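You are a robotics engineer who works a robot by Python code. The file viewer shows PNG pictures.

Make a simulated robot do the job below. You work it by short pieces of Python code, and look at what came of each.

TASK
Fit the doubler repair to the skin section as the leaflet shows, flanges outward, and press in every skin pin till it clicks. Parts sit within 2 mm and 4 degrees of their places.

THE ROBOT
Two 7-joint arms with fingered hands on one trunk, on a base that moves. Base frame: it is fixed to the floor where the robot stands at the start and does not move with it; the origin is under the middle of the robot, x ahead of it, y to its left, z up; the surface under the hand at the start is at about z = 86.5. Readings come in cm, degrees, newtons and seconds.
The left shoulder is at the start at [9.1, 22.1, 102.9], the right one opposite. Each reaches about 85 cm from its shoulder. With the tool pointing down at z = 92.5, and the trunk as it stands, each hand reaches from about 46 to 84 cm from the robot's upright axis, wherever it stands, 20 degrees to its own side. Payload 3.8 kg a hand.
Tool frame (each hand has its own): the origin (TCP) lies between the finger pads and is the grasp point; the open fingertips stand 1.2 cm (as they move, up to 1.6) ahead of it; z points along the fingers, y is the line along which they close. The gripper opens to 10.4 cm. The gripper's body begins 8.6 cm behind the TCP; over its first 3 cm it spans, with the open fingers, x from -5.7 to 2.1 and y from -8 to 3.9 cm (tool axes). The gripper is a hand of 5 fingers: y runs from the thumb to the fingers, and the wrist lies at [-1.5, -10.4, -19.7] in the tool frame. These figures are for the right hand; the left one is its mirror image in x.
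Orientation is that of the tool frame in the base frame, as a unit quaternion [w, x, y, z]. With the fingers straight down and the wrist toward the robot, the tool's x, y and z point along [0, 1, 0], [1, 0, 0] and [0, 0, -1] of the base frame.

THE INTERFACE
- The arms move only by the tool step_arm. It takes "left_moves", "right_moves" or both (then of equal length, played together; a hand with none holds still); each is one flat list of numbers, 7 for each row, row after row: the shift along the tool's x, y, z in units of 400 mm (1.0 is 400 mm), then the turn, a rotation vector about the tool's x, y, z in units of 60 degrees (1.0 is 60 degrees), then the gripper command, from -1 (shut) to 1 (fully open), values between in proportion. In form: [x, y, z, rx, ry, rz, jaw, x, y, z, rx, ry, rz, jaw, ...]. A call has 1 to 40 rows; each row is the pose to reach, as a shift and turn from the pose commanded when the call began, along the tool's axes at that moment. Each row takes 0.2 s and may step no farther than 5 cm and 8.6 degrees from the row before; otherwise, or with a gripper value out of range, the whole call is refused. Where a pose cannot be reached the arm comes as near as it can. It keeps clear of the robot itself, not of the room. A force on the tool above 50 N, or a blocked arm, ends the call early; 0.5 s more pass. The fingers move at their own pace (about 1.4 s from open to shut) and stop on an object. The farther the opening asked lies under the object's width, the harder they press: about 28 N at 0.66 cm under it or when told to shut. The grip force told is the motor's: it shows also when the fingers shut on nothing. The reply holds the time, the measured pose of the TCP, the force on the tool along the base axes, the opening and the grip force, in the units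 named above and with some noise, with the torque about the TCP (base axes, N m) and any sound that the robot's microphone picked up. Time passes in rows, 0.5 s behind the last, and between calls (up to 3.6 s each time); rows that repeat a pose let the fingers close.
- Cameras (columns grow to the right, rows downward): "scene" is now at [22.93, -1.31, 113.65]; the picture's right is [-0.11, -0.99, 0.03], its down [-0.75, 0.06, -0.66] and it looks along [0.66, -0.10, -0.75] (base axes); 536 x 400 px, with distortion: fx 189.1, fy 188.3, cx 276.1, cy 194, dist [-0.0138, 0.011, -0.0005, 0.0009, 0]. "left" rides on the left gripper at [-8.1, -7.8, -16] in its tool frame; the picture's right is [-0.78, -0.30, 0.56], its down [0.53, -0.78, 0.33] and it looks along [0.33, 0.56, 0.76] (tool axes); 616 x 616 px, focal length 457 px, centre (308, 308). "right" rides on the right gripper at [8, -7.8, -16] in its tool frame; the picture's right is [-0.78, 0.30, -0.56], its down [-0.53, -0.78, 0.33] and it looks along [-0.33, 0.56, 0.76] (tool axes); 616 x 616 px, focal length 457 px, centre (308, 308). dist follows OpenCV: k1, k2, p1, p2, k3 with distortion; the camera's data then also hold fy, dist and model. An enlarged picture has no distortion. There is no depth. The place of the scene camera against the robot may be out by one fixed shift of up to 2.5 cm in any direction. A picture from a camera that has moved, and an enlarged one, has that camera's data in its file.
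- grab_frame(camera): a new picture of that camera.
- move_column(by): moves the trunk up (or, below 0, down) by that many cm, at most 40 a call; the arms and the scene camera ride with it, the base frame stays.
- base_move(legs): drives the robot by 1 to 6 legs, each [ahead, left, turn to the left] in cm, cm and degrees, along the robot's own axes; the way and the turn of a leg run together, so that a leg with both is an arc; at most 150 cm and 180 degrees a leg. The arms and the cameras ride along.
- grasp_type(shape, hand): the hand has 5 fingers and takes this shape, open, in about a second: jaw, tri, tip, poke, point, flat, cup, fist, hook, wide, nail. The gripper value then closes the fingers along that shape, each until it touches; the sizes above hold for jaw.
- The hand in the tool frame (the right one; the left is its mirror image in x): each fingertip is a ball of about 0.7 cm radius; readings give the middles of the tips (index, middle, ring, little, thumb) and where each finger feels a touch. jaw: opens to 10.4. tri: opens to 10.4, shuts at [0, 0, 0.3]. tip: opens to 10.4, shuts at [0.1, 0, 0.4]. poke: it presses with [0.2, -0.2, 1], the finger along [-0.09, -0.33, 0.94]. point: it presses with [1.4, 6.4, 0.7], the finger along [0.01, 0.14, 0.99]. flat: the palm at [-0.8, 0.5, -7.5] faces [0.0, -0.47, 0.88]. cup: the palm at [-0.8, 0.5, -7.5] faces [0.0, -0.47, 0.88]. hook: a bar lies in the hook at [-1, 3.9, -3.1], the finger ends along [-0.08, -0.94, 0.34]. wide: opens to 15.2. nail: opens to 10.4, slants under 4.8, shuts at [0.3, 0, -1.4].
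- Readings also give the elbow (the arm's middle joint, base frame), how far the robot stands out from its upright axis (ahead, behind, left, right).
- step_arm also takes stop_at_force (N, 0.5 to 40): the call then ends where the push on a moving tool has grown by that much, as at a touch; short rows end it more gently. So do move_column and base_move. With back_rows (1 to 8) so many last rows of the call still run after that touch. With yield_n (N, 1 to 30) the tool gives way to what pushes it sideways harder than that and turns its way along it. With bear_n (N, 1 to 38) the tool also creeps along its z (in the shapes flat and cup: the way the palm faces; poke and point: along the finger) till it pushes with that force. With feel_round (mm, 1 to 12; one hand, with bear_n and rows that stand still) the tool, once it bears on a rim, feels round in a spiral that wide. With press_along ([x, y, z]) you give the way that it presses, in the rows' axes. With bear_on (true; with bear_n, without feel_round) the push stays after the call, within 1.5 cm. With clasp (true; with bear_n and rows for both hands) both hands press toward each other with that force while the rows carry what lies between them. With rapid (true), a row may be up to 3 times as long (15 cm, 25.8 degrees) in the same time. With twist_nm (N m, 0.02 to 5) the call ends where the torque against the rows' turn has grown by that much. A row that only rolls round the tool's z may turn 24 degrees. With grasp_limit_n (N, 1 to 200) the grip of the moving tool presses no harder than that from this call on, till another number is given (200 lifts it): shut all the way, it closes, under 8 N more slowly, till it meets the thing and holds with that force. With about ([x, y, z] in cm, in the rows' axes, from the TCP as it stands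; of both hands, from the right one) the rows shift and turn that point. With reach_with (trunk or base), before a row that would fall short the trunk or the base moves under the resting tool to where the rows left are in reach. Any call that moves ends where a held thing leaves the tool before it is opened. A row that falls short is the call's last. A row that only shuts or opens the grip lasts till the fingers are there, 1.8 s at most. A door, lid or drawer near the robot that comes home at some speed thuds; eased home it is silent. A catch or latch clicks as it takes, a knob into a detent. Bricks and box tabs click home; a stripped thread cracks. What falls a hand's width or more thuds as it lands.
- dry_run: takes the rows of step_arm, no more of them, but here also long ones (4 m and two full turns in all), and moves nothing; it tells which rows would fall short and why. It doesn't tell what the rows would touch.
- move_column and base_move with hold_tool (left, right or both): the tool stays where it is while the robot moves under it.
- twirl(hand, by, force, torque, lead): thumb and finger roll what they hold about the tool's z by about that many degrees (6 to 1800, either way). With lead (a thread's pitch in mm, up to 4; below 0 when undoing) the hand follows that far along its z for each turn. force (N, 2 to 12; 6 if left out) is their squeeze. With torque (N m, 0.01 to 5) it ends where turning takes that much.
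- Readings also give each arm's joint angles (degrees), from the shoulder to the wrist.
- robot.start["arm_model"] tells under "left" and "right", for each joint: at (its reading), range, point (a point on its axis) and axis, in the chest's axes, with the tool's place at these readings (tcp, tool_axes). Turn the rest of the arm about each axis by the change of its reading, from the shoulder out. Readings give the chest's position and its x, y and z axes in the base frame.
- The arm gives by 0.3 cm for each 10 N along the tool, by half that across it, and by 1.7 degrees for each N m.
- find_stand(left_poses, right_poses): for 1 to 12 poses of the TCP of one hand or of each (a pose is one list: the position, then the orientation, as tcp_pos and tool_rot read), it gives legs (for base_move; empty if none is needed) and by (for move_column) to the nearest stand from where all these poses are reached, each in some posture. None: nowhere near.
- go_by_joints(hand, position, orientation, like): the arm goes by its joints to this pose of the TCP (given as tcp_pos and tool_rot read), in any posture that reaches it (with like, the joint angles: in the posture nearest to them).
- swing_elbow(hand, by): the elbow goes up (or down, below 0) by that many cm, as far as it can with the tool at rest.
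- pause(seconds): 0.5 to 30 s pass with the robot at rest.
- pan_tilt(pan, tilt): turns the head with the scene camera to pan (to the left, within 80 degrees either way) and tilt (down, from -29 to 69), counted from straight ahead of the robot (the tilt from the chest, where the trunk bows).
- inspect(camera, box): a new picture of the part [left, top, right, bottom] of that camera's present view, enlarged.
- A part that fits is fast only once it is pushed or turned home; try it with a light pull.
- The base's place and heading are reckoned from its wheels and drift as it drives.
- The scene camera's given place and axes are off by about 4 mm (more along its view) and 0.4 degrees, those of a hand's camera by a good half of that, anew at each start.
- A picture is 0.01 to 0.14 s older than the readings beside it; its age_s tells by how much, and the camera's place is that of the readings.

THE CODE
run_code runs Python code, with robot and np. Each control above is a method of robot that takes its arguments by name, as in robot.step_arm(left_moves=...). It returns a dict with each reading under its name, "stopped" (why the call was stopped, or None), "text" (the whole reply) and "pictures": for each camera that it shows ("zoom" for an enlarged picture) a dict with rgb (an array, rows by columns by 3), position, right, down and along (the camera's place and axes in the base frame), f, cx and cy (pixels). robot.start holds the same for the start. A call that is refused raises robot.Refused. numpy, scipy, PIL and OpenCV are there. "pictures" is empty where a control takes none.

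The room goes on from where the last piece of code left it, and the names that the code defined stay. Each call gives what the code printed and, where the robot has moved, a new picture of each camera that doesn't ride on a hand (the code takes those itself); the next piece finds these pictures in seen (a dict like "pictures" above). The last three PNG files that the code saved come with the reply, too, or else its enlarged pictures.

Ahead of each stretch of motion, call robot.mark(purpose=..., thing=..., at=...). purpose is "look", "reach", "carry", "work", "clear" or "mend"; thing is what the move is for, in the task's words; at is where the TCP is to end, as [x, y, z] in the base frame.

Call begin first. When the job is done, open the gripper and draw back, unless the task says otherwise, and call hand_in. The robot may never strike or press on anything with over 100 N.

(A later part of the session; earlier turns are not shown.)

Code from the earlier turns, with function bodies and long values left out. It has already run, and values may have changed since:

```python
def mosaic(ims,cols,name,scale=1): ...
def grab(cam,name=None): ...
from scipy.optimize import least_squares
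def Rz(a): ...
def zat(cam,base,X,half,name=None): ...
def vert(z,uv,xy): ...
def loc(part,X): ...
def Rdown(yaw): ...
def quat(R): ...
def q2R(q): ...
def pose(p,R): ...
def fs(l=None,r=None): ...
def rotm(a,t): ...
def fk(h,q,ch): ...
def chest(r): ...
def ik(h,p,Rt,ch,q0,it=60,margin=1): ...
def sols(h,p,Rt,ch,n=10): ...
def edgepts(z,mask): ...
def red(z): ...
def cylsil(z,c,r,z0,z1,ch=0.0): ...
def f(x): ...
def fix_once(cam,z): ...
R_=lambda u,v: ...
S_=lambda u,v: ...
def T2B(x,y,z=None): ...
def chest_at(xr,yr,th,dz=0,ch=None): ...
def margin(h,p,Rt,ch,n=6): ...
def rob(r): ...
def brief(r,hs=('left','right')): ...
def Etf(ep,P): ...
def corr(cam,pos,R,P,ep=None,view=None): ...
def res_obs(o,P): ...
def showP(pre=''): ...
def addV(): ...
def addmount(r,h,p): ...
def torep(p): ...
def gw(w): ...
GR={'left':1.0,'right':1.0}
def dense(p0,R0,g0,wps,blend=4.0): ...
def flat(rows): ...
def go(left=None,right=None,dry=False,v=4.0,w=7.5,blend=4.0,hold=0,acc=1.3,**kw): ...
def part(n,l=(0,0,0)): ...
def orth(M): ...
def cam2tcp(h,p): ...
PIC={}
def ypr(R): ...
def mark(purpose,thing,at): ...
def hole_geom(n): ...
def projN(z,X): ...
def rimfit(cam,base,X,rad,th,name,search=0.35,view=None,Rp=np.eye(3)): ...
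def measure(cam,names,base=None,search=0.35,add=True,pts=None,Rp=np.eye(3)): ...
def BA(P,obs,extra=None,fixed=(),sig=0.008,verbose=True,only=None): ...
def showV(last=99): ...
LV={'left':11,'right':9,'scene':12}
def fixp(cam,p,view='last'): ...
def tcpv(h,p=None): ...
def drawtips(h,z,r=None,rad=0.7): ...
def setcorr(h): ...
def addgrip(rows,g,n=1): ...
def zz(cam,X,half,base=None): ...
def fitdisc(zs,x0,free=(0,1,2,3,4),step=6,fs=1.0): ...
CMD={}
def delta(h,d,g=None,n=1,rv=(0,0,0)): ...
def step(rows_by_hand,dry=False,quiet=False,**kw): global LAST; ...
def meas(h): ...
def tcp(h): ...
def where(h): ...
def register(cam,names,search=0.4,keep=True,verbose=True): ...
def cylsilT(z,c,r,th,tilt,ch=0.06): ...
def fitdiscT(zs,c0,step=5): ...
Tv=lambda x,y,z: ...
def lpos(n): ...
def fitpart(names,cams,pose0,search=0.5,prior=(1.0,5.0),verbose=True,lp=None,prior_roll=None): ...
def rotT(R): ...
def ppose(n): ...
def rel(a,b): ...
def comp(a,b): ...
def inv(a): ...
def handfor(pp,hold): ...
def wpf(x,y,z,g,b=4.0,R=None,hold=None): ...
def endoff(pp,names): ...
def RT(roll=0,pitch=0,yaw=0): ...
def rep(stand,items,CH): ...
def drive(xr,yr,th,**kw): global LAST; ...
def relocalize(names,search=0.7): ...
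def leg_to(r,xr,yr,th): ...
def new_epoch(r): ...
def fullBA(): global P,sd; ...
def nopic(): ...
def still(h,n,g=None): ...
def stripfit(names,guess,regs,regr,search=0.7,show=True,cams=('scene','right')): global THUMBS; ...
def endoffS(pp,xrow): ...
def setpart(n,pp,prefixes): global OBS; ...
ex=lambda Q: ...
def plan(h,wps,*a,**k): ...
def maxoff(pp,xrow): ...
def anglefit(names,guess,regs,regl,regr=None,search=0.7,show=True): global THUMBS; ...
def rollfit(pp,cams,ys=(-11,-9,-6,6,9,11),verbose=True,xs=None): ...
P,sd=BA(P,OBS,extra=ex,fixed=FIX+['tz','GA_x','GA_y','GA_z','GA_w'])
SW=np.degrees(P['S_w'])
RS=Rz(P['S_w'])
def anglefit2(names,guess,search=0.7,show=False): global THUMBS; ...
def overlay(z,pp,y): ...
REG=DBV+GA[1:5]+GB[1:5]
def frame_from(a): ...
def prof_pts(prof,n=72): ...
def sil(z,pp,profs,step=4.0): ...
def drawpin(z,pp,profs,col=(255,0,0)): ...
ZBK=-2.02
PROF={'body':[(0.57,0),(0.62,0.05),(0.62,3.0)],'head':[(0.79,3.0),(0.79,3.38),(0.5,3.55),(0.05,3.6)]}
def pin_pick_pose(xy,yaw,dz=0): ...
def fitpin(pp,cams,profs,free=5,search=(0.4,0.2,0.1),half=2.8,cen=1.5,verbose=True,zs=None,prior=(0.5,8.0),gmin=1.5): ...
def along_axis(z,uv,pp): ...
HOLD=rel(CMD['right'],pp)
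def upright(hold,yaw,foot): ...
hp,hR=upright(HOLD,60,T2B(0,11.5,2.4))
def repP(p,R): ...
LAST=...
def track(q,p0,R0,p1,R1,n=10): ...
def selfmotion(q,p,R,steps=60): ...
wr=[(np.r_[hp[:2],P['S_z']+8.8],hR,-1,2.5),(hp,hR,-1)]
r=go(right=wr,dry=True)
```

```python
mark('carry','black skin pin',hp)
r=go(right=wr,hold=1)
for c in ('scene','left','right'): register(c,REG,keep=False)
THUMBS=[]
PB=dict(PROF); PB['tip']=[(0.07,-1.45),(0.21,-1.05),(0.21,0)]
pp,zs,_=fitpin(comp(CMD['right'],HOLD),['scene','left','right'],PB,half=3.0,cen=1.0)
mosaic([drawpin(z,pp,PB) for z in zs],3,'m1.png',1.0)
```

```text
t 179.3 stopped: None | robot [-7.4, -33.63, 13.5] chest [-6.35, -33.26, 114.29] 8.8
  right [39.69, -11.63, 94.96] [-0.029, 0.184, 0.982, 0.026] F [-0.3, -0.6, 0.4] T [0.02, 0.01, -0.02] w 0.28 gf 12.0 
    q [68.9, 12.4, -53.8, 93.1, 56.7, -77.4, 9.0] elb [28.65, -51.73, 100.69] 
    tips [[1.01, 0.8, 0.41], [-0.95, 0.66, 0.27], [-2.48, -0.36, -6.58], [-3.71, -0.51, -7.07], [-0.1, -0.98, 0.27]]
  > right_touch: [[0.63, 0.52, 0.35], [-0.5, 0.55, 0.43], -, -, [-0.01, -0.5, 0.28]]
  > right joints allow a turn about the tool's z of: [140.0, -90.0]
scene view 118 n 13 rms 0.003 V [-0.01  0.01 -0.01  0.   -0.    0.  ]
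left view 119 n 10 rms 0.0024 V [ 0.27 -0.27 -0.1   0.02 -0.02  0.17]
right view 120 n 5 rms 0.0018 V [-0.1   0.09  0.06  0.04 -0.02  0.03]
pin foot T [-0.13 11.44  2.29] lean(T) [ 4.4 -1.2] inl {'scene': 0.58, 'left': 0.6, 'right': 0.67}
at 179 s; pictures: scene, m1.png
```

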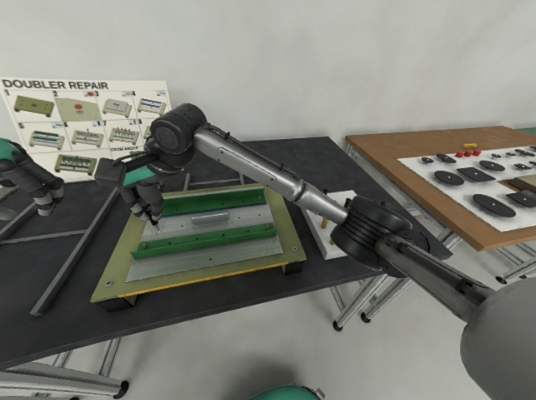

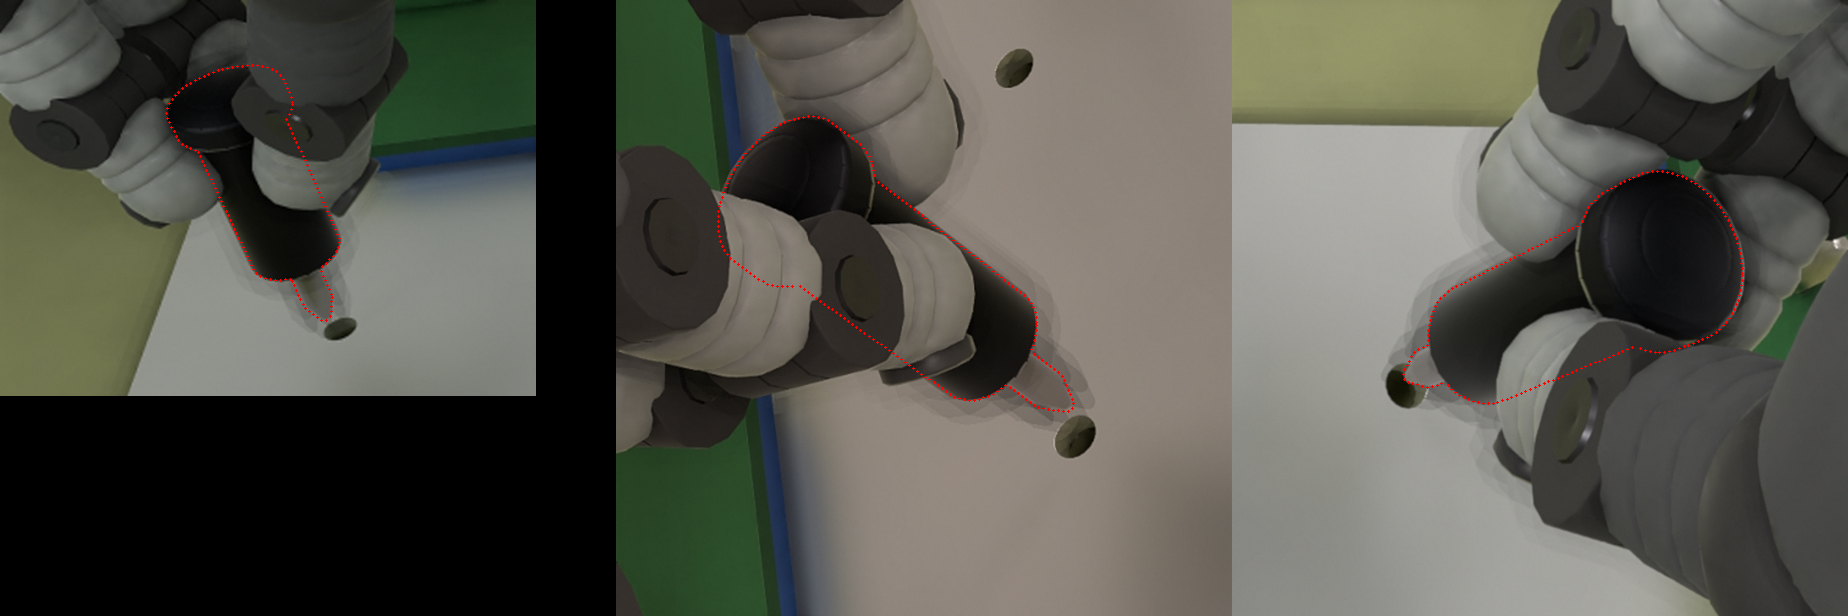

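```python
def tipoff(pp,xy,L):
    t=loc('S',pp[0]-pp[1][:,2]*L); return np.array([t[0]-xy[0],t[1]-xy[1],t[2]])
def seepin(profs,L,xy,guess=None,show=False,cams=('scene','left','right'),cen=1.0):
    global THUMBS,HOLD
    good=[]
    for c in cams:
        ob=register(c,REG,keep=False,verbose=False,search=0.55)
        if len(ob)>=3 or c=='scene': good.append(c)
    THUMBS=[]
    pp,zs,inl=fitpin(guess or comp(CMD['right'],HOLD),good,profs,half=3.2,cen=cen)
    print('   tip off',tipoff(pp,xy,L).round(2))
    if show: mosaic([drawpin(z,pp,profs) for z in zs],3,'m1.png',0.85)
    return pp,inl
xy=(0,11.5); LB=1.45
HOLD=rel(CMD['right'],pp)
hp,hR=upright(HOLD,60,T2B(*xy,0.3+LB+0.2))
r=go(right=[(hp,hR,-1)],v=0.6,w=2.5,hold=1,quiet=True)
pp,inl=seepin(PB,LB,xy)
if np.hypot(*tipoff(pp,xy,LB)[:2])<0.16:
    HOLD=rel(CMD['right'],pp)
    a=upright(HOLD,60,T2B(*xy,0.3+LB+0.05)); b=upright(HOLD,60,T2B(*xy,0.2))
    mark('work','black skin pin',b[0])
    r=go(right=[(a[0],a[1],-1,0),(b[0],b[1],-1)],v=0.3,w=1.5,hold=1,stop_at_force=7)
    pp,inl=seepin(PB if False else PROF,0,xy,show=True,cen=1.6)
```

```text
pin foot T [-0.03 11.51  1.97] lean(T) [-0.  -0.2] inl {'scene': 0.57, 'left': 0.64, 'right': 0.71}
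   tip off [-0.03  0.02  0.52]
  (pose re-read; off by [-0.01  0.02  0.42] )
t 182.5 stopped: stopped in row 8 (right hand): the force on the tool changed by as much as was asked; the commanded pose now lies on the row's line, as far along as the tool got | robot [-7.39, -33.64, 13.5] chest [-6.34, -33.28, 114.28] 8.8
  right [39.52, -11.46, 93.56] [0.011, 0.182, 0.983, 0.03] F [1.9, -1.2, 2.1] T [-0.01, -0.05, 0.0] w 0.2 gf 11.9 
    q [67.5, 13.4, -56.3, 96.1, 51.4, -75.3, 9.7] elb [28.66, -52.04, 100.3] 
    tips [[1.01, 0.8, 0.41], [-0.88, 0.57, 0.32], [-2.48, -0.36, -6.58], [-3.71, -0.51, -7.07], [0.07, -0.88, 0.37]]
  > right_touch: [[0.75, 0.66, 0.41], [-0.41, 0.3, 0.89], -, -, [0.09, -0.41, 0.33]]
  > right joints allow a turn about the tool's z of: [80.0, -100.0]
  > stopped in row 8 (right hand): the force on the tool changed by as much as was asked; the commanded pose now lies on the row's line, as far along as the tool got
pin foot T [ 0.01 11.52  0.78] lean(T) [-0.4 -0.1] inl {'scene': 0.59, 'left': 0.58, 'right': 0.58}
   tip off [0.01 0.02 0.78]
at 182 s; pictures: scene, m1.png
```

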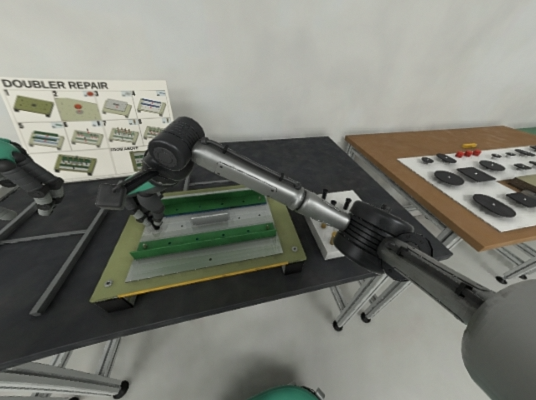

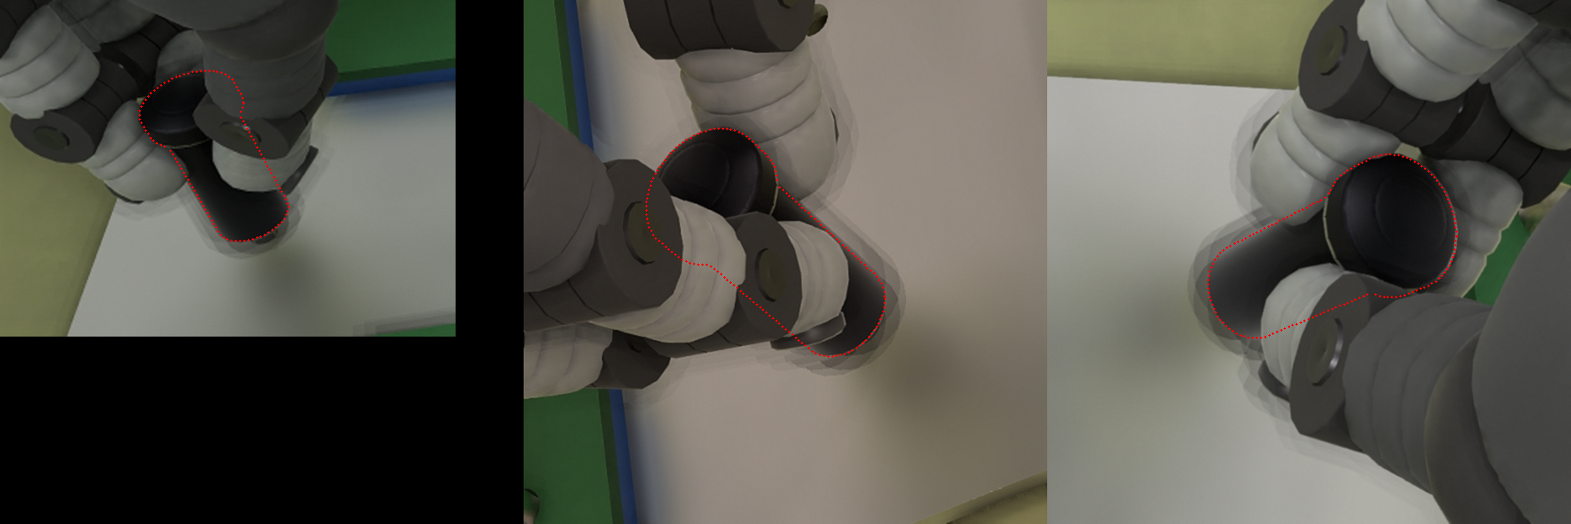

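```python
r=step({'right':addgrip(delta('right',[0,0,-1.1],n=6),-1,1)},stop_at_force=24,grasp_limit_n=30)
pp,inl=seepin(PROF,0,xy,guess=(T2B(*xy,0.5),np.eye(3)),show=True,cen=1.6)
```

```text
(pose re-read; off by [-0.15 -0.1   0.28] )
t 184.3 stopped: stopped in row 7 (right hand): the held thing left the tool; the commanded pose is now the measured one | robot [-7.39, -33.63, 13.5] chest [-6.36, -33.3, 114.29] 8.7
  right [39.33, -11.59, 92.63] [0.012, 0.181, 0.983, 0.03] F [0.2, -2.1, 4.8] T [0.1, -0.09, -0.08] w 0.0 gf 4.6 
    q [66.5, 13.7, -56.7, 96.5, 50.8, -74.5, 9.8] elb [28.33, -52.62, 99.75] 
    tips [[0.62, -0.5, -0.04], [-1.04, -0.81, -0.27], [-2.46, -0.5, -6.31], [-3.58, -0.58, -6.94], [0.1, 1.95, -0.89]]
  > right joints allow a turn about the tool's z of: [120.0, -100.0]
  > stopped in row 7 (right hand): the held thing left the tool; the commanded pose is now the measured one
pin foot T [-0.   11.44  0.74] lean(T) [-4.5  1.1] inl {'scene': 0.35, 'left': 0.42, 'right': 0.26}
   tip off [-0.   -0.06  0.74]
at 184 s; pictures: scene, m1.png
```

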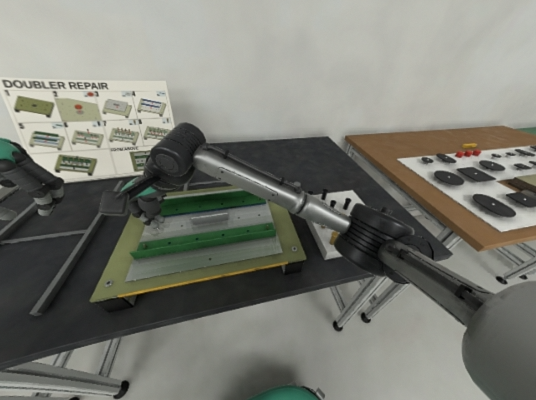

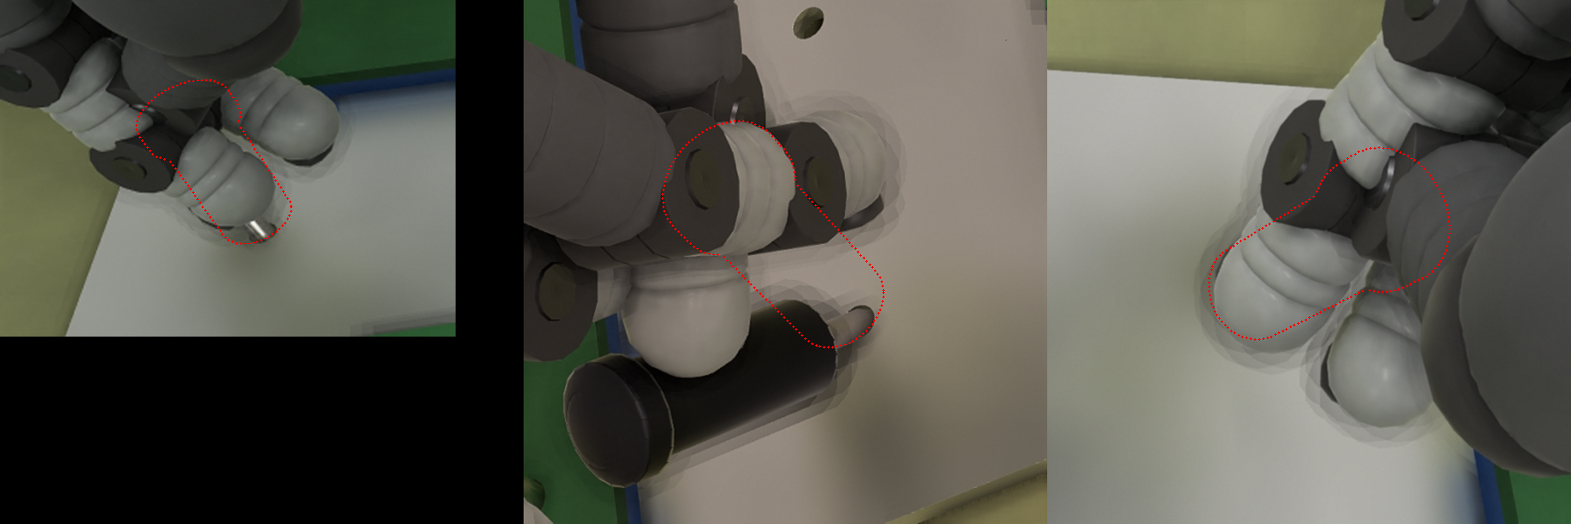

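```python
print(LAST['text'])
X=T2B(0.5,12.5,1.5)
zl=zat('left',PIC['left'],X,75); zs_=zat('scene',PIC['scene'],X,20); zr=zat('right',PIC['right'],X,130)
mosaic([zl['rgb'],zs_['rgb'],zr['rgb']],3,'m1.png',1.0)
```

```text
t: 184.3
left_tcp_pos: [34.66, 2.35, 101.95]
left_tool_rot: [-0.004, 0.979, 0.204, 0.0]
left_contact_force: [-0.2, -0.2, -0.4]
left_ft_torque: [-0.01, 0.03, 0.01]
left_gripper_width: 2.49
left_gripper_force: 0.1
left_shape: tri
left_fingertips: [[-0.93, 2.04, 0.4], [0.82, 2.01, 0.43], [2.51, -0.73, -5.54], [3.58, -0.86, -6.11], [0.0, -2.12, 0.23]]
left_joint angles: [114.8, 67.3, -96.9, 94.6, 126.1, -75.1, -54.6]
left_elbow: [-0.48, 17.54, 117.09]
right_tcp_pos: [39.33, -11.59, 92.63]
right_tool_rot: [0.012, 0.181, 0.983, 0.03]
right_contact_force: [0.2, -2.1, 4.8]
right_ft_torque: [0.1, -0.09, -0.08]
right_gripper_width: 0.0
right_gripper_force: 4.6
right_shape: tri
right_fingertips: [[0.62, -0.5, -0.04], [-1.04, -0.81, -0.27], [-2.46, -0.5, -6.31], [-3.58, -0.58, -6.94], [0.1, 1.95, -0.89]]
right_joint angles: [66.5, 13.7, -56.7, 96.5, 50.8, -74.5, 9.8]
right_elbow: [28.33, -52.62, 99.75]
right joints allow a turn about the tool's z of: [120.0, -100.0]
trunk travel left (down, up): [-21.6, 24.1]
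robot x, y, heading: [-7.39, -33.63, 13.5]
stands out: [56.9, 39.0, 54.5, 33.7]
chest position: [-6.36, -33.3, 114.29]
chest axes: [[0.9615, 0.229, -0.1521], [-0.2316, 0.9728, 0.0003], [0.148, 0.035, 0.9884]]
head pan, tilt: [-18.0, 32.0]
stopped in row 7 (right hand): the held thing left the tool; the commanded pose is now the measured one
at 184 s; pictures: m1.png
```

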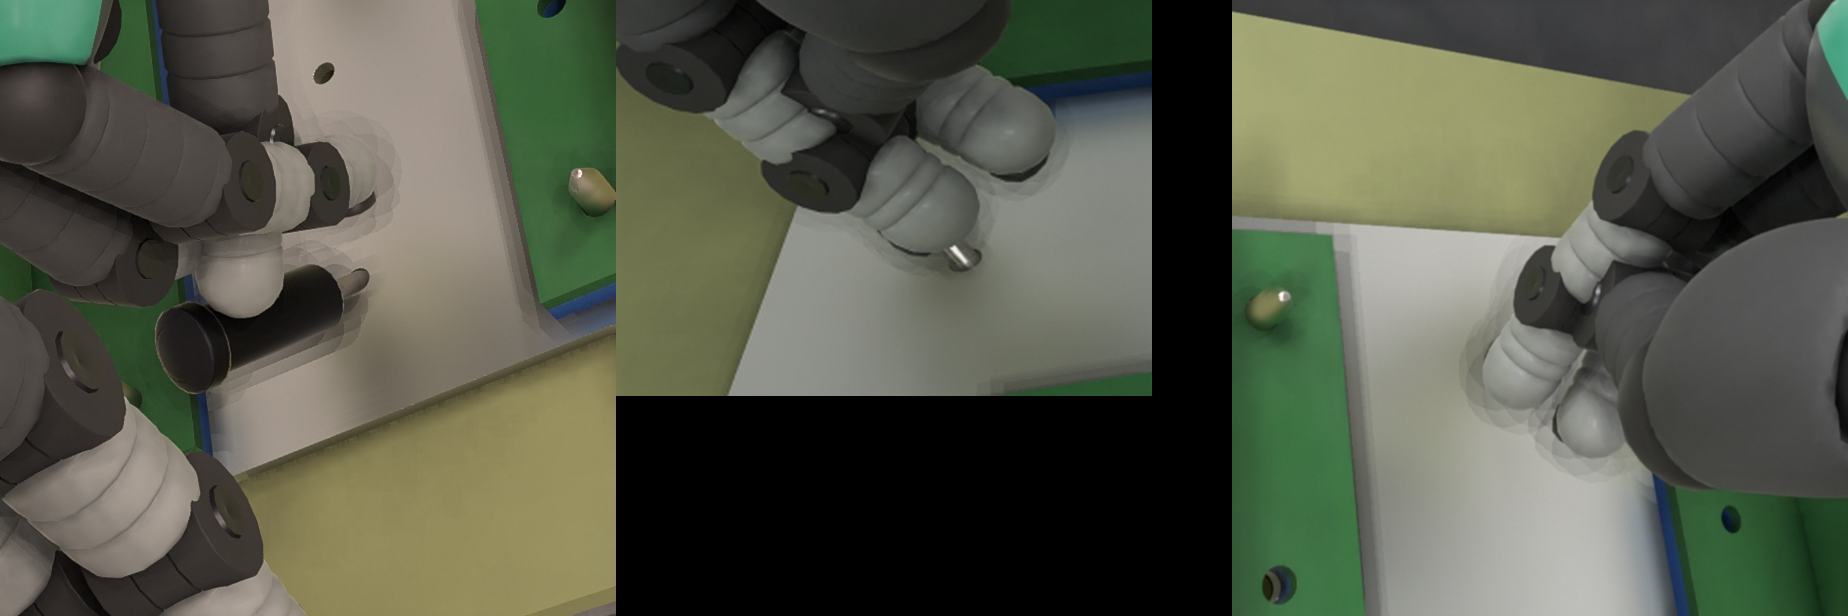

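```python
H0=T2B(0,11.5,0.3)
zl['cam']='left'; zs_['cam']='scene'
best=[]
for tilt in (25,35,45,55,65):
  for az in (40,55,70):
    for d in (0.5,0.8,1.1):
        a=RS@np.array([np.sin(np.radians(tilt))*np.cos(np.radians(az)),np.sin(np.radians(tilt))*np.sin(np.radians(az)),np.cos(np.radians(tilt))])
        e=np.linalg.norm(projN(zl,H0+a*(d+3.4))[0]-[186,349])+np.linalg.norm(projN(zl,H0+a*d)[0]-[322,291]); best.append((e,tilt,az,d,a))
best.sort(key=lambda t:t[0]); print([b[:4] for b in best[:4]])
e,tilt,az,d,a=best[0]
pp,_,_=fitpin((H0+a*d,frame_from(a)),None,PROF,zs=[zl],prior=(0.3,15),cen=1.6)
a=pp[1][:,2]; t=(H0[2]-pp[0][2])/a[2]; print('tilt',np.degrees(np.arccos(a[2])),'axis meets top at',loc('S',pp[0]+a*t),'t',t)
def f(x):
    a=RS@np.array([np.sin(x[0])*np.cos(x[1]),np.sin(x[0])*np.sin(x[1]),np.cos(x[0])]); return np.r_[projN(zl,H0+a*x[2])[0]-projN(zl,pp[0])[0],projN(zl,H0+a*(x[2]+3.3))[0]-projN(zl,pp[0]+pp[1][:,2]*3.3)[0]]
s=least_squares(f,[0.7,1,0.8]); print(np.degrees(s.x[:2]),s.x[2],s.fun)
p,R=CMD['right']; print('thumb T',loc('S',p+R@LAST['right_fingertips'][4]),'index',loc('S',p+R@LAST['right_fingertips'][0]),'middle',loc('S',p+R@LAST['right_fingertips'][1]))
mosaic([drawpin(zl,pp,PB),drawpin(zs_,pp,PB)],2,'m1.png',1.0)
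```

```text
[(np.float64(10.461957410347157), 45, 40, 0.8), (np.float64(25.12371227690991), 45, 40, 0.5), (np.float64(26.41632180895499), 35, 55, 1.1), (np.float64(31.40004806937692), 45, 40, 1.1)]
pin foot T [ 0.78 11.48  0.32] lean(T) [29.1 27.8] inl {'left': 0.88}
tilt 44.59464189888444 axis meets top at [ 0.77 11.47  0.3 ] t -0.027255563017539206
[43.34 46.13] 0.9573658928036375 [ 0.11  0.26 -0.02 -0.06]
thumb T [ 0.63 12.95  3.7 ] index [-1.   11.13  2.69] middle [ 0.28 10.02  2.92]
at 184 s; pictures: m1.png
```

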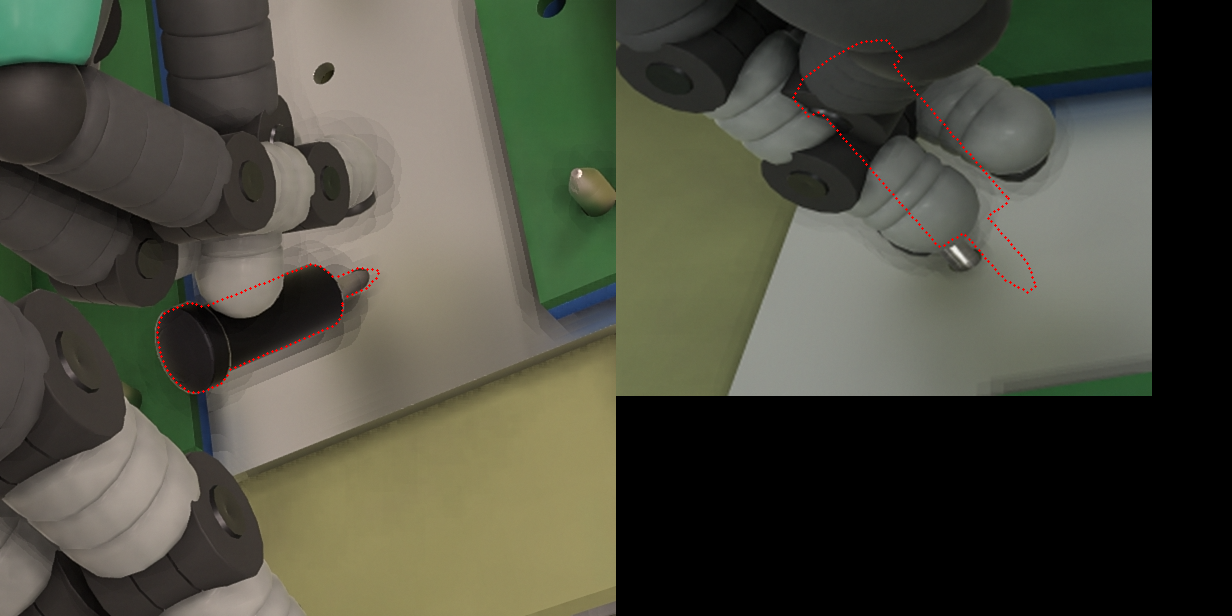

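```python
mark('mend','black skin pin',T2B(0,11.5,6))
p,R=CMD['right']
rows=delta('right',[0,0,3.6],n=4); rows=addgrip(rows,gw(4.0),1)
r=step({'right':rows},grasp_limit_n=8)
for c in ('scene','left','right'): register(c,REG,keep=False,verbose=False)
THUMBS=[]
a=RS@np.array([0.476,0.495,0.727])
pp,zs,_=fitpin((H0+a*0.96,frame_from(a)),['scene','left','right'],PROF,prior=(0.3,15),cen=1.6,half=3.5)
a=pp[1][:,2]; t=(H0[2]-pp[0][2])/a[2]; print('tilt',np.degrees(np.arccos(a[2])),'axis meets top at',loc('S',pp[0]+a*t),'t',t)
mosaic([drawpin(z,pp,PB) for z in zs],3,'m1.png',0.85)
```

```text
t 186.4 stopped: None | robot [-7.4, -33.64, 13.5] chest [-6.34, -33.26, 114.29] 8.8
  right [39.29, -11.49, 96.24] [0.011, 0.181, 0.983, 0.029] F [-0.1, -0.1, 0.5] T [-0.01, 0.0, -0.01] w 4.01 gf 0.0 
    q [69.9, 12.4, -54.7, 96.2, 53.1, -78.3, 10.4] elb [29.11, -51.5, 101.42] 
    tips [[0.91, 2.73, 0.36], [-0.93, 2.71, 0.44], [-2.47, -0.72, -5.53], [-3.59, -0.87, -6.16], [0.05, -2.64, 0.27]]
  > right joints allow a turn about the tool's z of: [140.0, -100.0]
pin foot T [ 0.49 11.98  1.03] lean(T) [26.9 27.8] inl {'scene': 0.99, 'left': 0.83, 'right': 0.94}
tilt 42.40779856618893 axis meets top at [ 0.02 11.5   0.3 ] t -0.9927322529690218
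at 186 s; pictures: scene, m1.png
```

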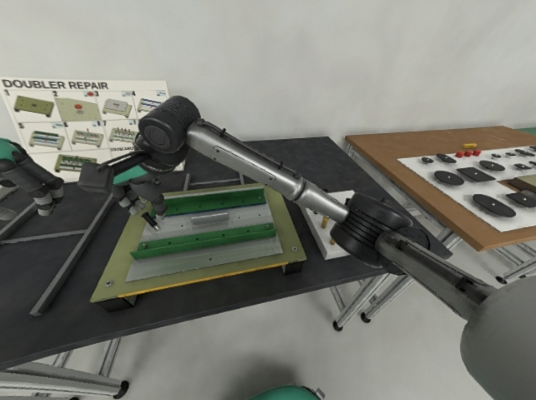

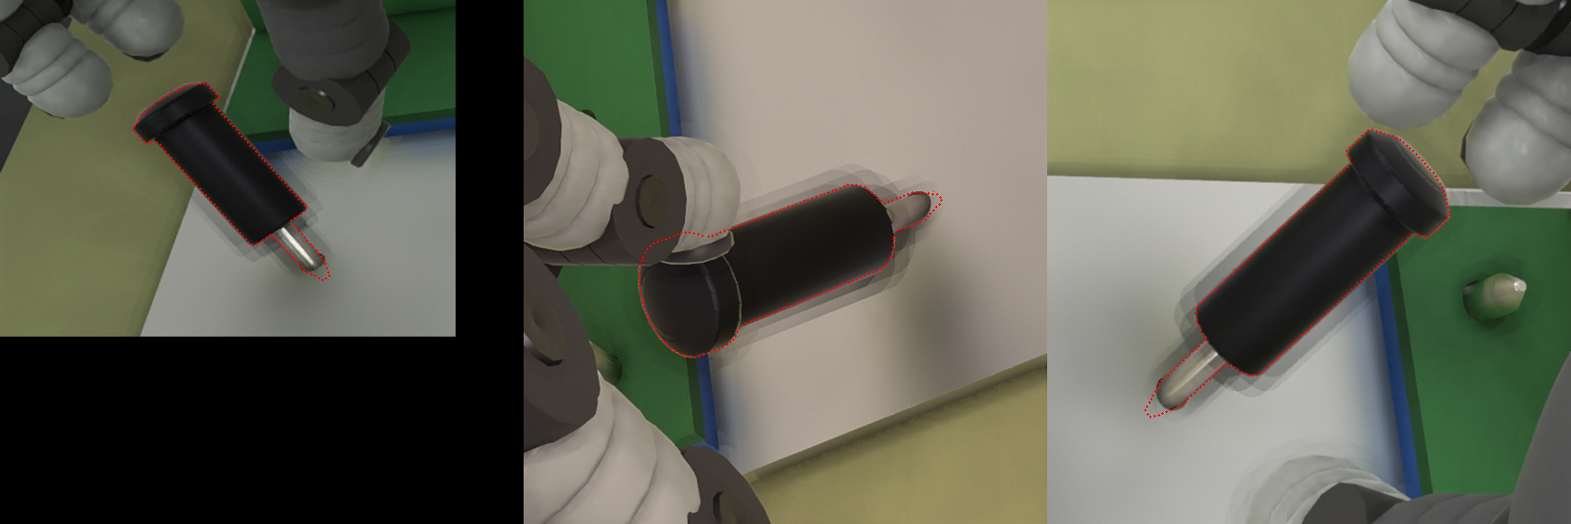

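```python
CMD['right']=tcpv('right')
az=44.5; u=np.array([np.cos(np.radians(az)),np.sin(np.radians(az))]); Ra=Rdown(SW+az)
def at_(s,z_): return T2B(u[0]*s,11.5+u[1]*s,z_)
g=gw(3.6)
wr=[(at_(2.2,6.3),Ra,g,1.0),(at_(2.2,2.95),Ra,g)]
r=go(right=wr,dry=True,v=1.2,w=5)
r=go(right=wr,v=1.2,w=5,hold=1,stop_at_force=3)
for c in ('scene','left','right'): register(c,REG,keep=False,verbose=False)
THUMBS=[]; pv,Rv=tcpv('right'); print('vis-cmd',RS.T@(pv-CMD['right'][0]))
pp,zs,_=fitpin(pp,['scene','left','right'],PROF,prior=(0.3,15),cen=1.6,half=3.5)
mosaic([drawpin(z,pp,PB) for z in zs],3,'m1.png',0.85)
```

```text
dry: every row is in reach
right 
t 189.4 stopped: None | robot [-7.4, -33.64, 13.5] chest [-6.34, -33.26, 114.29] 8.8
  right [40.8, -9.51, 92.95] [-0.001, 0.316, 0.949, 0.002] F [0.7, 0.2, -0.9] T [0.05, -0.01, -0.02] w 3.43 gf 0.1 
    q [69.9, 7.0, -58.7, 89.7, 41.7, -80.3, 25.9] elb [28.64, -48.79, 100.8] 
    tips [[0.87, 2.43, 0.37], [-0.88, 2.51, 0.46], [-2.47, -0.72, -5.53], [-3.59, -0.87, -6.16], [0.05, -2.59, 0.32]]
  > right joints allow a turn about the tool's z of: [90.0, -90.0]
vis-cmd [-0.04 -0.03 -0.11]
pin foot T [ 0.48 11.98  1.04] lean(T) [27.1 27.7] inl {'scene': 0.46, 'left': 0.95, 'right': 0.82}
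at 189 s; pictures: scene, m1.png
```

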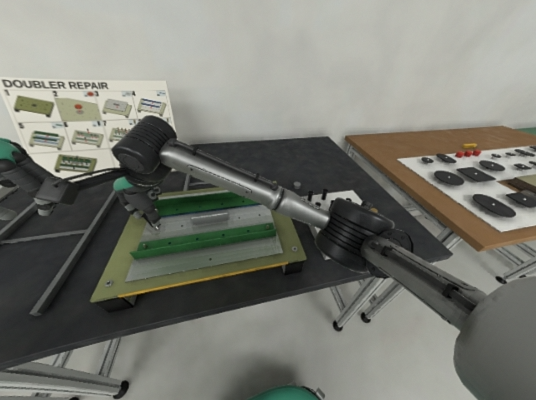

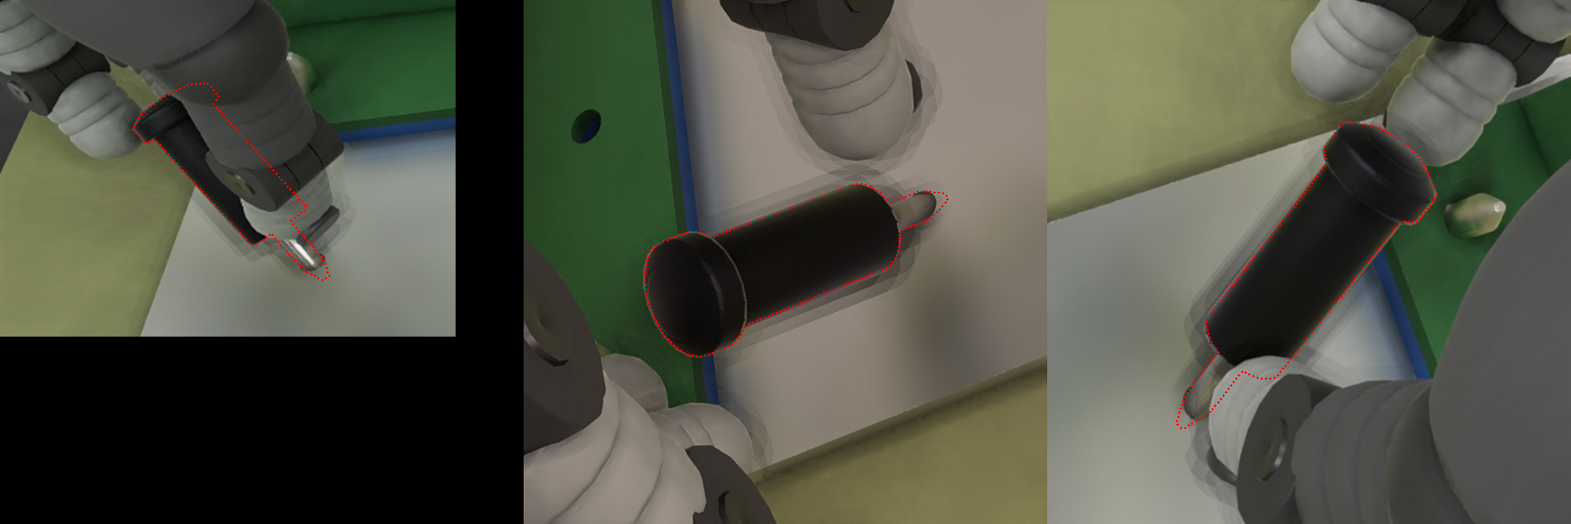

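```python
CMD['right']=(pv,Rv)
r=go(right=[(at_(0.6,3.0),Ra,g,0.5),(at_(-1.5,3.3),Ra,g)],v=0.45,hold=1,stop_at_force=5)
for c in ('scene','left','right'): register(c,REG,keep=False,verbose=False)
THUMBS=[]
pp,zs,_=fitpin((T2B(0,11.5,0.9),np.eye(3)),['scene','left','right'],PROF,prior=(0.3,15),cen=1.6,half=3.5,search=(0.6,0.3,0.1))
mosaic([drawpin(z,pp,PB) for z in zs],3,'m1.png',0.85)
```

```text
t 191.6 stopped: None | robot [-7.4, -33.64, 13.5] chest [-6.35, -33.27, 114.29] 8.8
  right [38.78, -12.35, 93.44] [-0.001, 0.311, 0.95, -0.002] F [-0.4, -0.5, 0.1] T [0.0, -0.01, 0.02] w 3.43 gf 0.1 
    q [67.7, 11.8, -57.8, 99.1, 42.3, -83.9, 27.8] elb [28.45, -51.23, 99.84] 
    tips [[0.87, 2.43, 0.37], [-0.88, 2.51, 0.46], [-2.47, -0.72, -5.53], [-3.59, -0.87, -6.16], [0.05, -2.59, 0.32]]
  > right joints allow a turn about the tool's z of: [110.0, -110.0]
pin foot T [-0.11 11.38  1.05] lean(T) [-4.5 -4.6] inl {'scene': 0.54, 'left': 0.9, 'right': 0.79}
at 192 s; pictures: scene, m1.png
```

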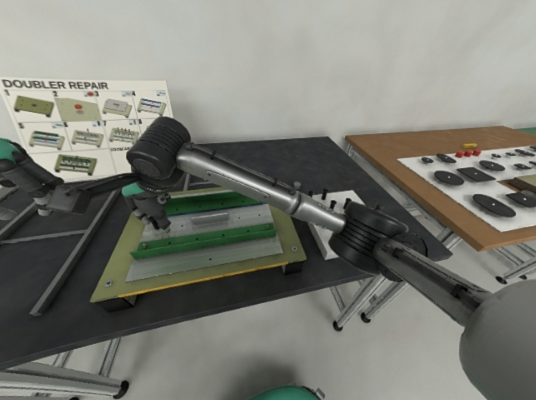

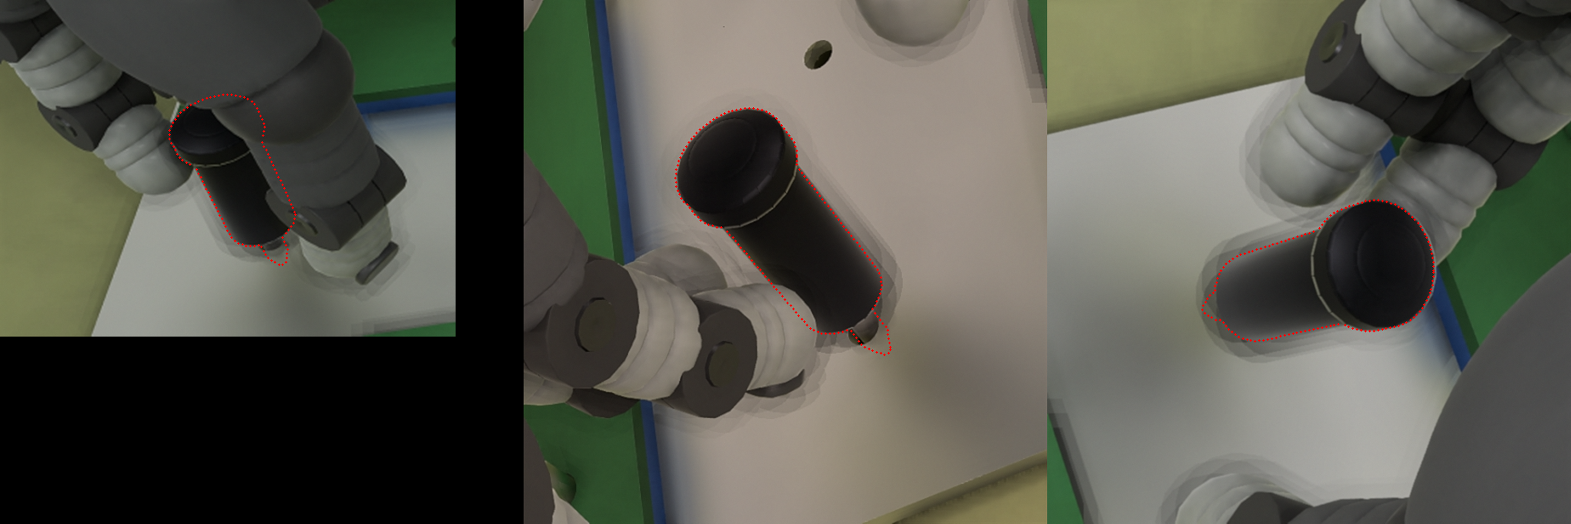

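```python
def fitpin_xy(xy,profs=None):
    """where a pin of the block stands, as the right camera sees it"""
    PIC['right']=grab('right'); LV['right']=None
    p0=T2B(xy[0],xy[1],ZBK); z=zat('right',PIC['right'],p0+[0,0,1.8],75); z['cam']='right'
    # slide along the view ray afterwards so that the foot is at the block's height
    pp,zs,inl=fitpin((p0,np.eye(3)),None,PROF,zs=[z],prior=(0.25,0.3),cen=1.8,search=(0.45,0.2,0.1),verbose=False)
    c=pp[0]+[0,0,2.3]; d=c-z['position']; c=z['position']+d*((p0[2]+2.3)-z['position'][2])/d[2]
    pv,Rv=tcpv('right'); return Rv.T@(c-pv),inl['right'],z,pp
def fetch(xy,yaw,away=(0,0,0),first=None):
    """let go (if first), rise, travel to a pin of the block and stand round it"""
    p,R=CMD['right']; tp,Rp=pin_pick_pose(xy,yaw); g=gw(2.7)
    zt=P['S_z']+8.0
    wr=[(np.r_[(p+Tv(*away))[:2],zt],R,max(GR['right'],gw(2.4)),1.8),(np.r_[tp[:2],zt-1.5],Rp,g,2.5),(tp,Rp,gw(2.5))]
    if first is not None: GR['right']=first; wr[0]=(wr[0][0],R,first,1.8)
    rows=plan('right',wr,v=4.0,acc=1.2)
    if first is not None: rows=np.vstack([np.r_[0,0,0,0,0,0,first],rows])
    rows=np.vstack([rows,rows[-1:]])
    d=robot.dry_run(right_moves=flat(rows))
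    assert d['text'].startswith('every row'),d['text']
    mark('reach',THING,tp)
    r=step({'right':rows},quiet=True); print('fetch',xy,r['stopped'],r['right_contact_force'],'q',r['right_joint angles'],'elbow z',r['right_elbow'][2],r.get('right_touch'))
    assert not r['stopped']
    c,inl,z,pp=fitpin_xy(xy); print('   pin in tool',c.round(2),'inl',inl)
    return c,inl,z,pp
THING='black skin pin'
CMD['right']=tcpv('right')
c,inl,z,pp=fetch((0,-36),60,away=(0.7,0.7,0))
mosaic([drawpin(z,pp,PROF),zz('scene',T2B(0,-36,0),16)['rgb'],zz('scene',T2B(0,11.5,2),16)['rgb']],3,'m1.png',0.85)
```

```text
fetch (0, -36) None [-0.4, -0.1, 0.2] q [21.4, 75.8, -8.3, 100.1, 103.5, -70.3, -46.7] elbow z 106.71 None
   pin in tool [-0.06  0.29  0.22] inl 0.92
at 196 s; pictures: scene, m1.png
```

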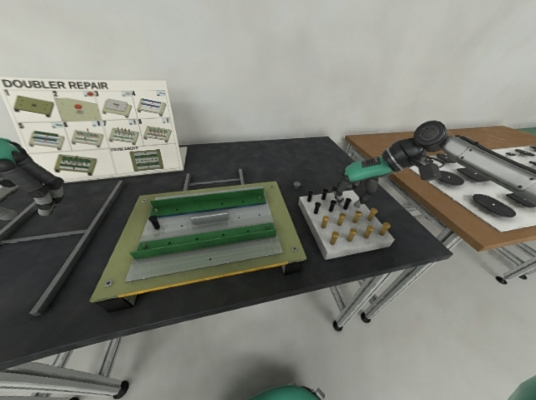

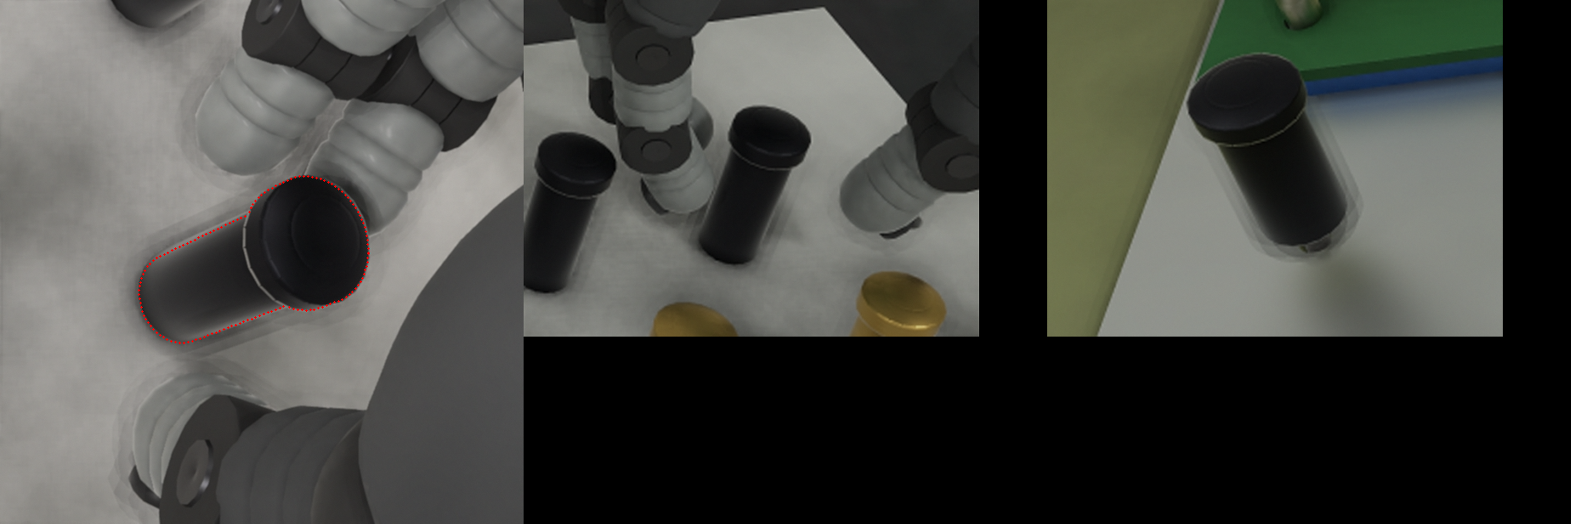

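```python
def bring(c,xy,yaw,ztop,L,profs,show=True,limit=7):
    """close on the pin, draw it out and hover over the hole xy (surface height ztop)"""
    global HOLD
    p,R=CMD['right']; d=R@np.array([c[0],c[1]-0.15,0])
    rows=addgrip(delta('right',d,n=1),-1,2) if np.linalg.norm(d)>0.12 else still('right',2,-1)
    r=step({'right':rows},quiet=True,grasp_limit_n=limit); t=r.get('right_touch')
    print('grip',r['stopped'],'w',r['right_gripper_width'],'gf',r['right_gripper_force'],'F',r['right_contact_force'],t)
    assert t and t[0] and t[1] and t[4]
    p,R=CMD['right']; HOLD=(np.array([0,0.13,2.7]),R.T)
    hp,hR=upright(HOLD,yaw,T2B(xy[0],xy[1],ztop+L+0.75)); zt=P['S_z']+5.6+L+2.7
    wr=[(p+[0,0,L+0.5],R,-1,0),(np.r_[p[:2],zt-1.0],R,-1,2.2),(np.r_[hp[:2],zt],hR,-1,2.2),(hp,hR,-1)]
    rows=plan('right',wr,v=3.8,acc=0.9); rows=np.vstack([rows,rows[-1:]])
    d=robot.dry_run(right_moves=flat(rows)); assert d['text'].startswith('every row'),d['text']
    mark('carry',THING,hp)
    r=step({'right':rows},quiet=True); print('bring',xy,r['stopped'],r['right_contact_force'],'q',r['right_joint angles'],'elbow z',r['right_elbow'][2],r.get('right_touch'))
    assert not r['stopped']
    return seepin(profs,L,xy,show=show)
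REG=[n for n in REG if n!='Dm1']
pp,inl=bring(c,(0,6.5),60,0.3,LB,PB)
```

```text
grip None w 0.52 gf 4.5 F [1.1, -0.2, 1.3] [[0.61, 0.77, 0.43], [-0.54, 0.52, 0.37], None, None, [0.12, -0.41, 0.29]]
bring (0, 6.5) None [0.1, 0.1, 0.1] q [68.7, 19.6, -53.4, 100.2, 57.9, -80.4, 8.4] elbow z 101.03 [[0.5, 0.63, 0.43], [-0.42, 0.53, 0.35], None, None, [0.1, -0.52, 0.34]]
pin foot T [-0.15  6.47  2.76] lean(T) [1.  1.4] inl {'scene': 0.61, 'left': 0.59, 'right': 0.75}
   tip off [-0.18 -0.06  1.31]
at 202 s; pictures: scene, m1.png
```

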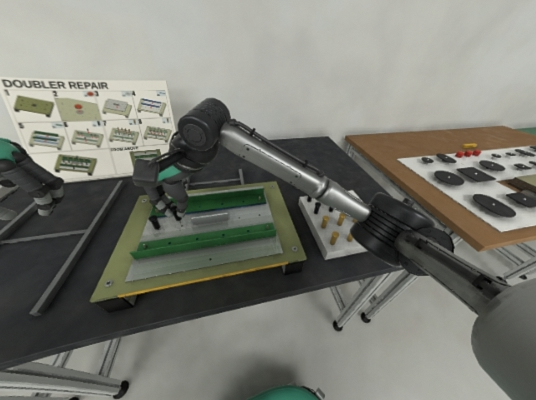

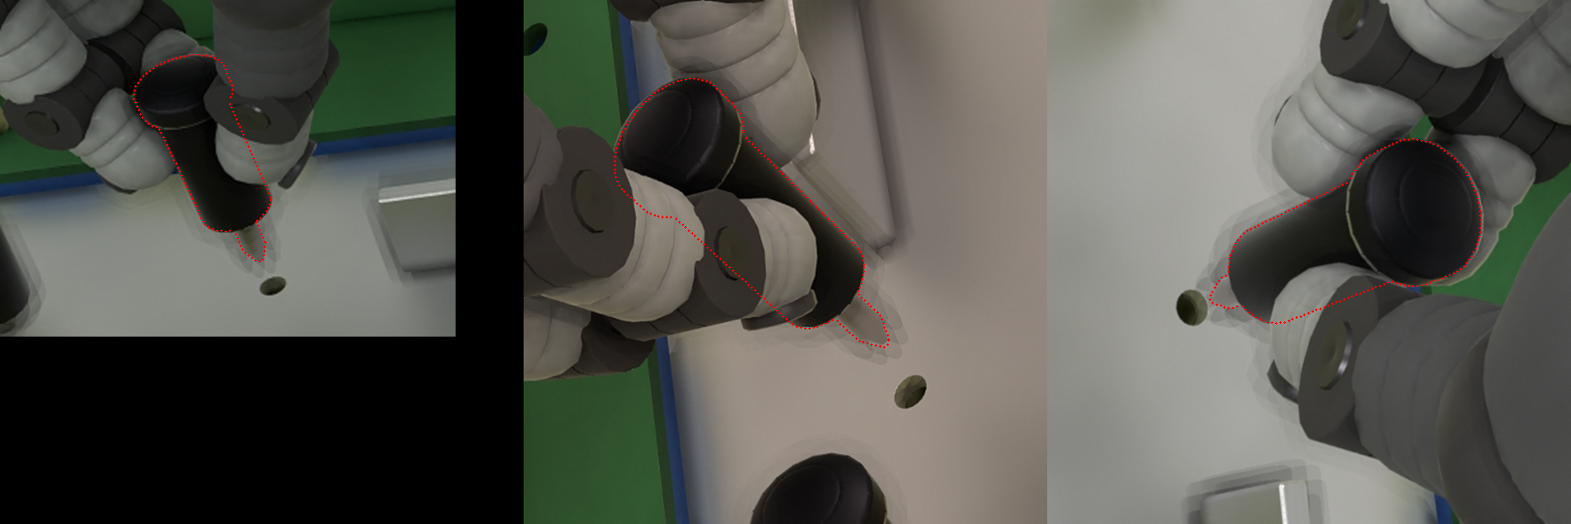

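```python
def insert(pp,xy,yaw,ztop,L,gap=0.5,show=True):
    global HOLD
    HOLD=rel(CMD['right'],pp)
    a=upright(HOLD,yaw,T2B(*xy,ztop+L+0.3)); b=upright(HOLD,yaw,T2B(*xy,ztop+gap))
    mark('carry',THING,b[0])
    r=go(right=[(a[0],a[1],-1,0),(b[0],b[1],-1)],v=0.4,w=2.0,hold=1,stop_at_force=4,quiet=True)
    print('insert',r['stopped'],r['right_contact_force'],r.get('right_touch'))
    return seepin(PROF,0,xy,show=show,cen=1.6)
pp,inl=insert(pp,(0,6.5),60,0.3,LB)
```

```text
insert stopped in row 7 (right hand): the force on the tool changed by as much as was asked; the commanded pose now lies on the row's line, as far along as the tool got [-0.3, -0.4, -1.0] [[0.62, 0.65, 0.44], [-0.52, 0.5, 0.33], None, None, [0.14, -0.37, 0.33]]
pin foot T [0.01 6.44 1.03] lean(T) [ 0.9 -0.4] inl {'scene': 0.64, 'left': 0.7, 'right': 0.56}
   tip off [ 0.01 -0.06  1.03]
at 204 s; pictures: scene, m1.png
```

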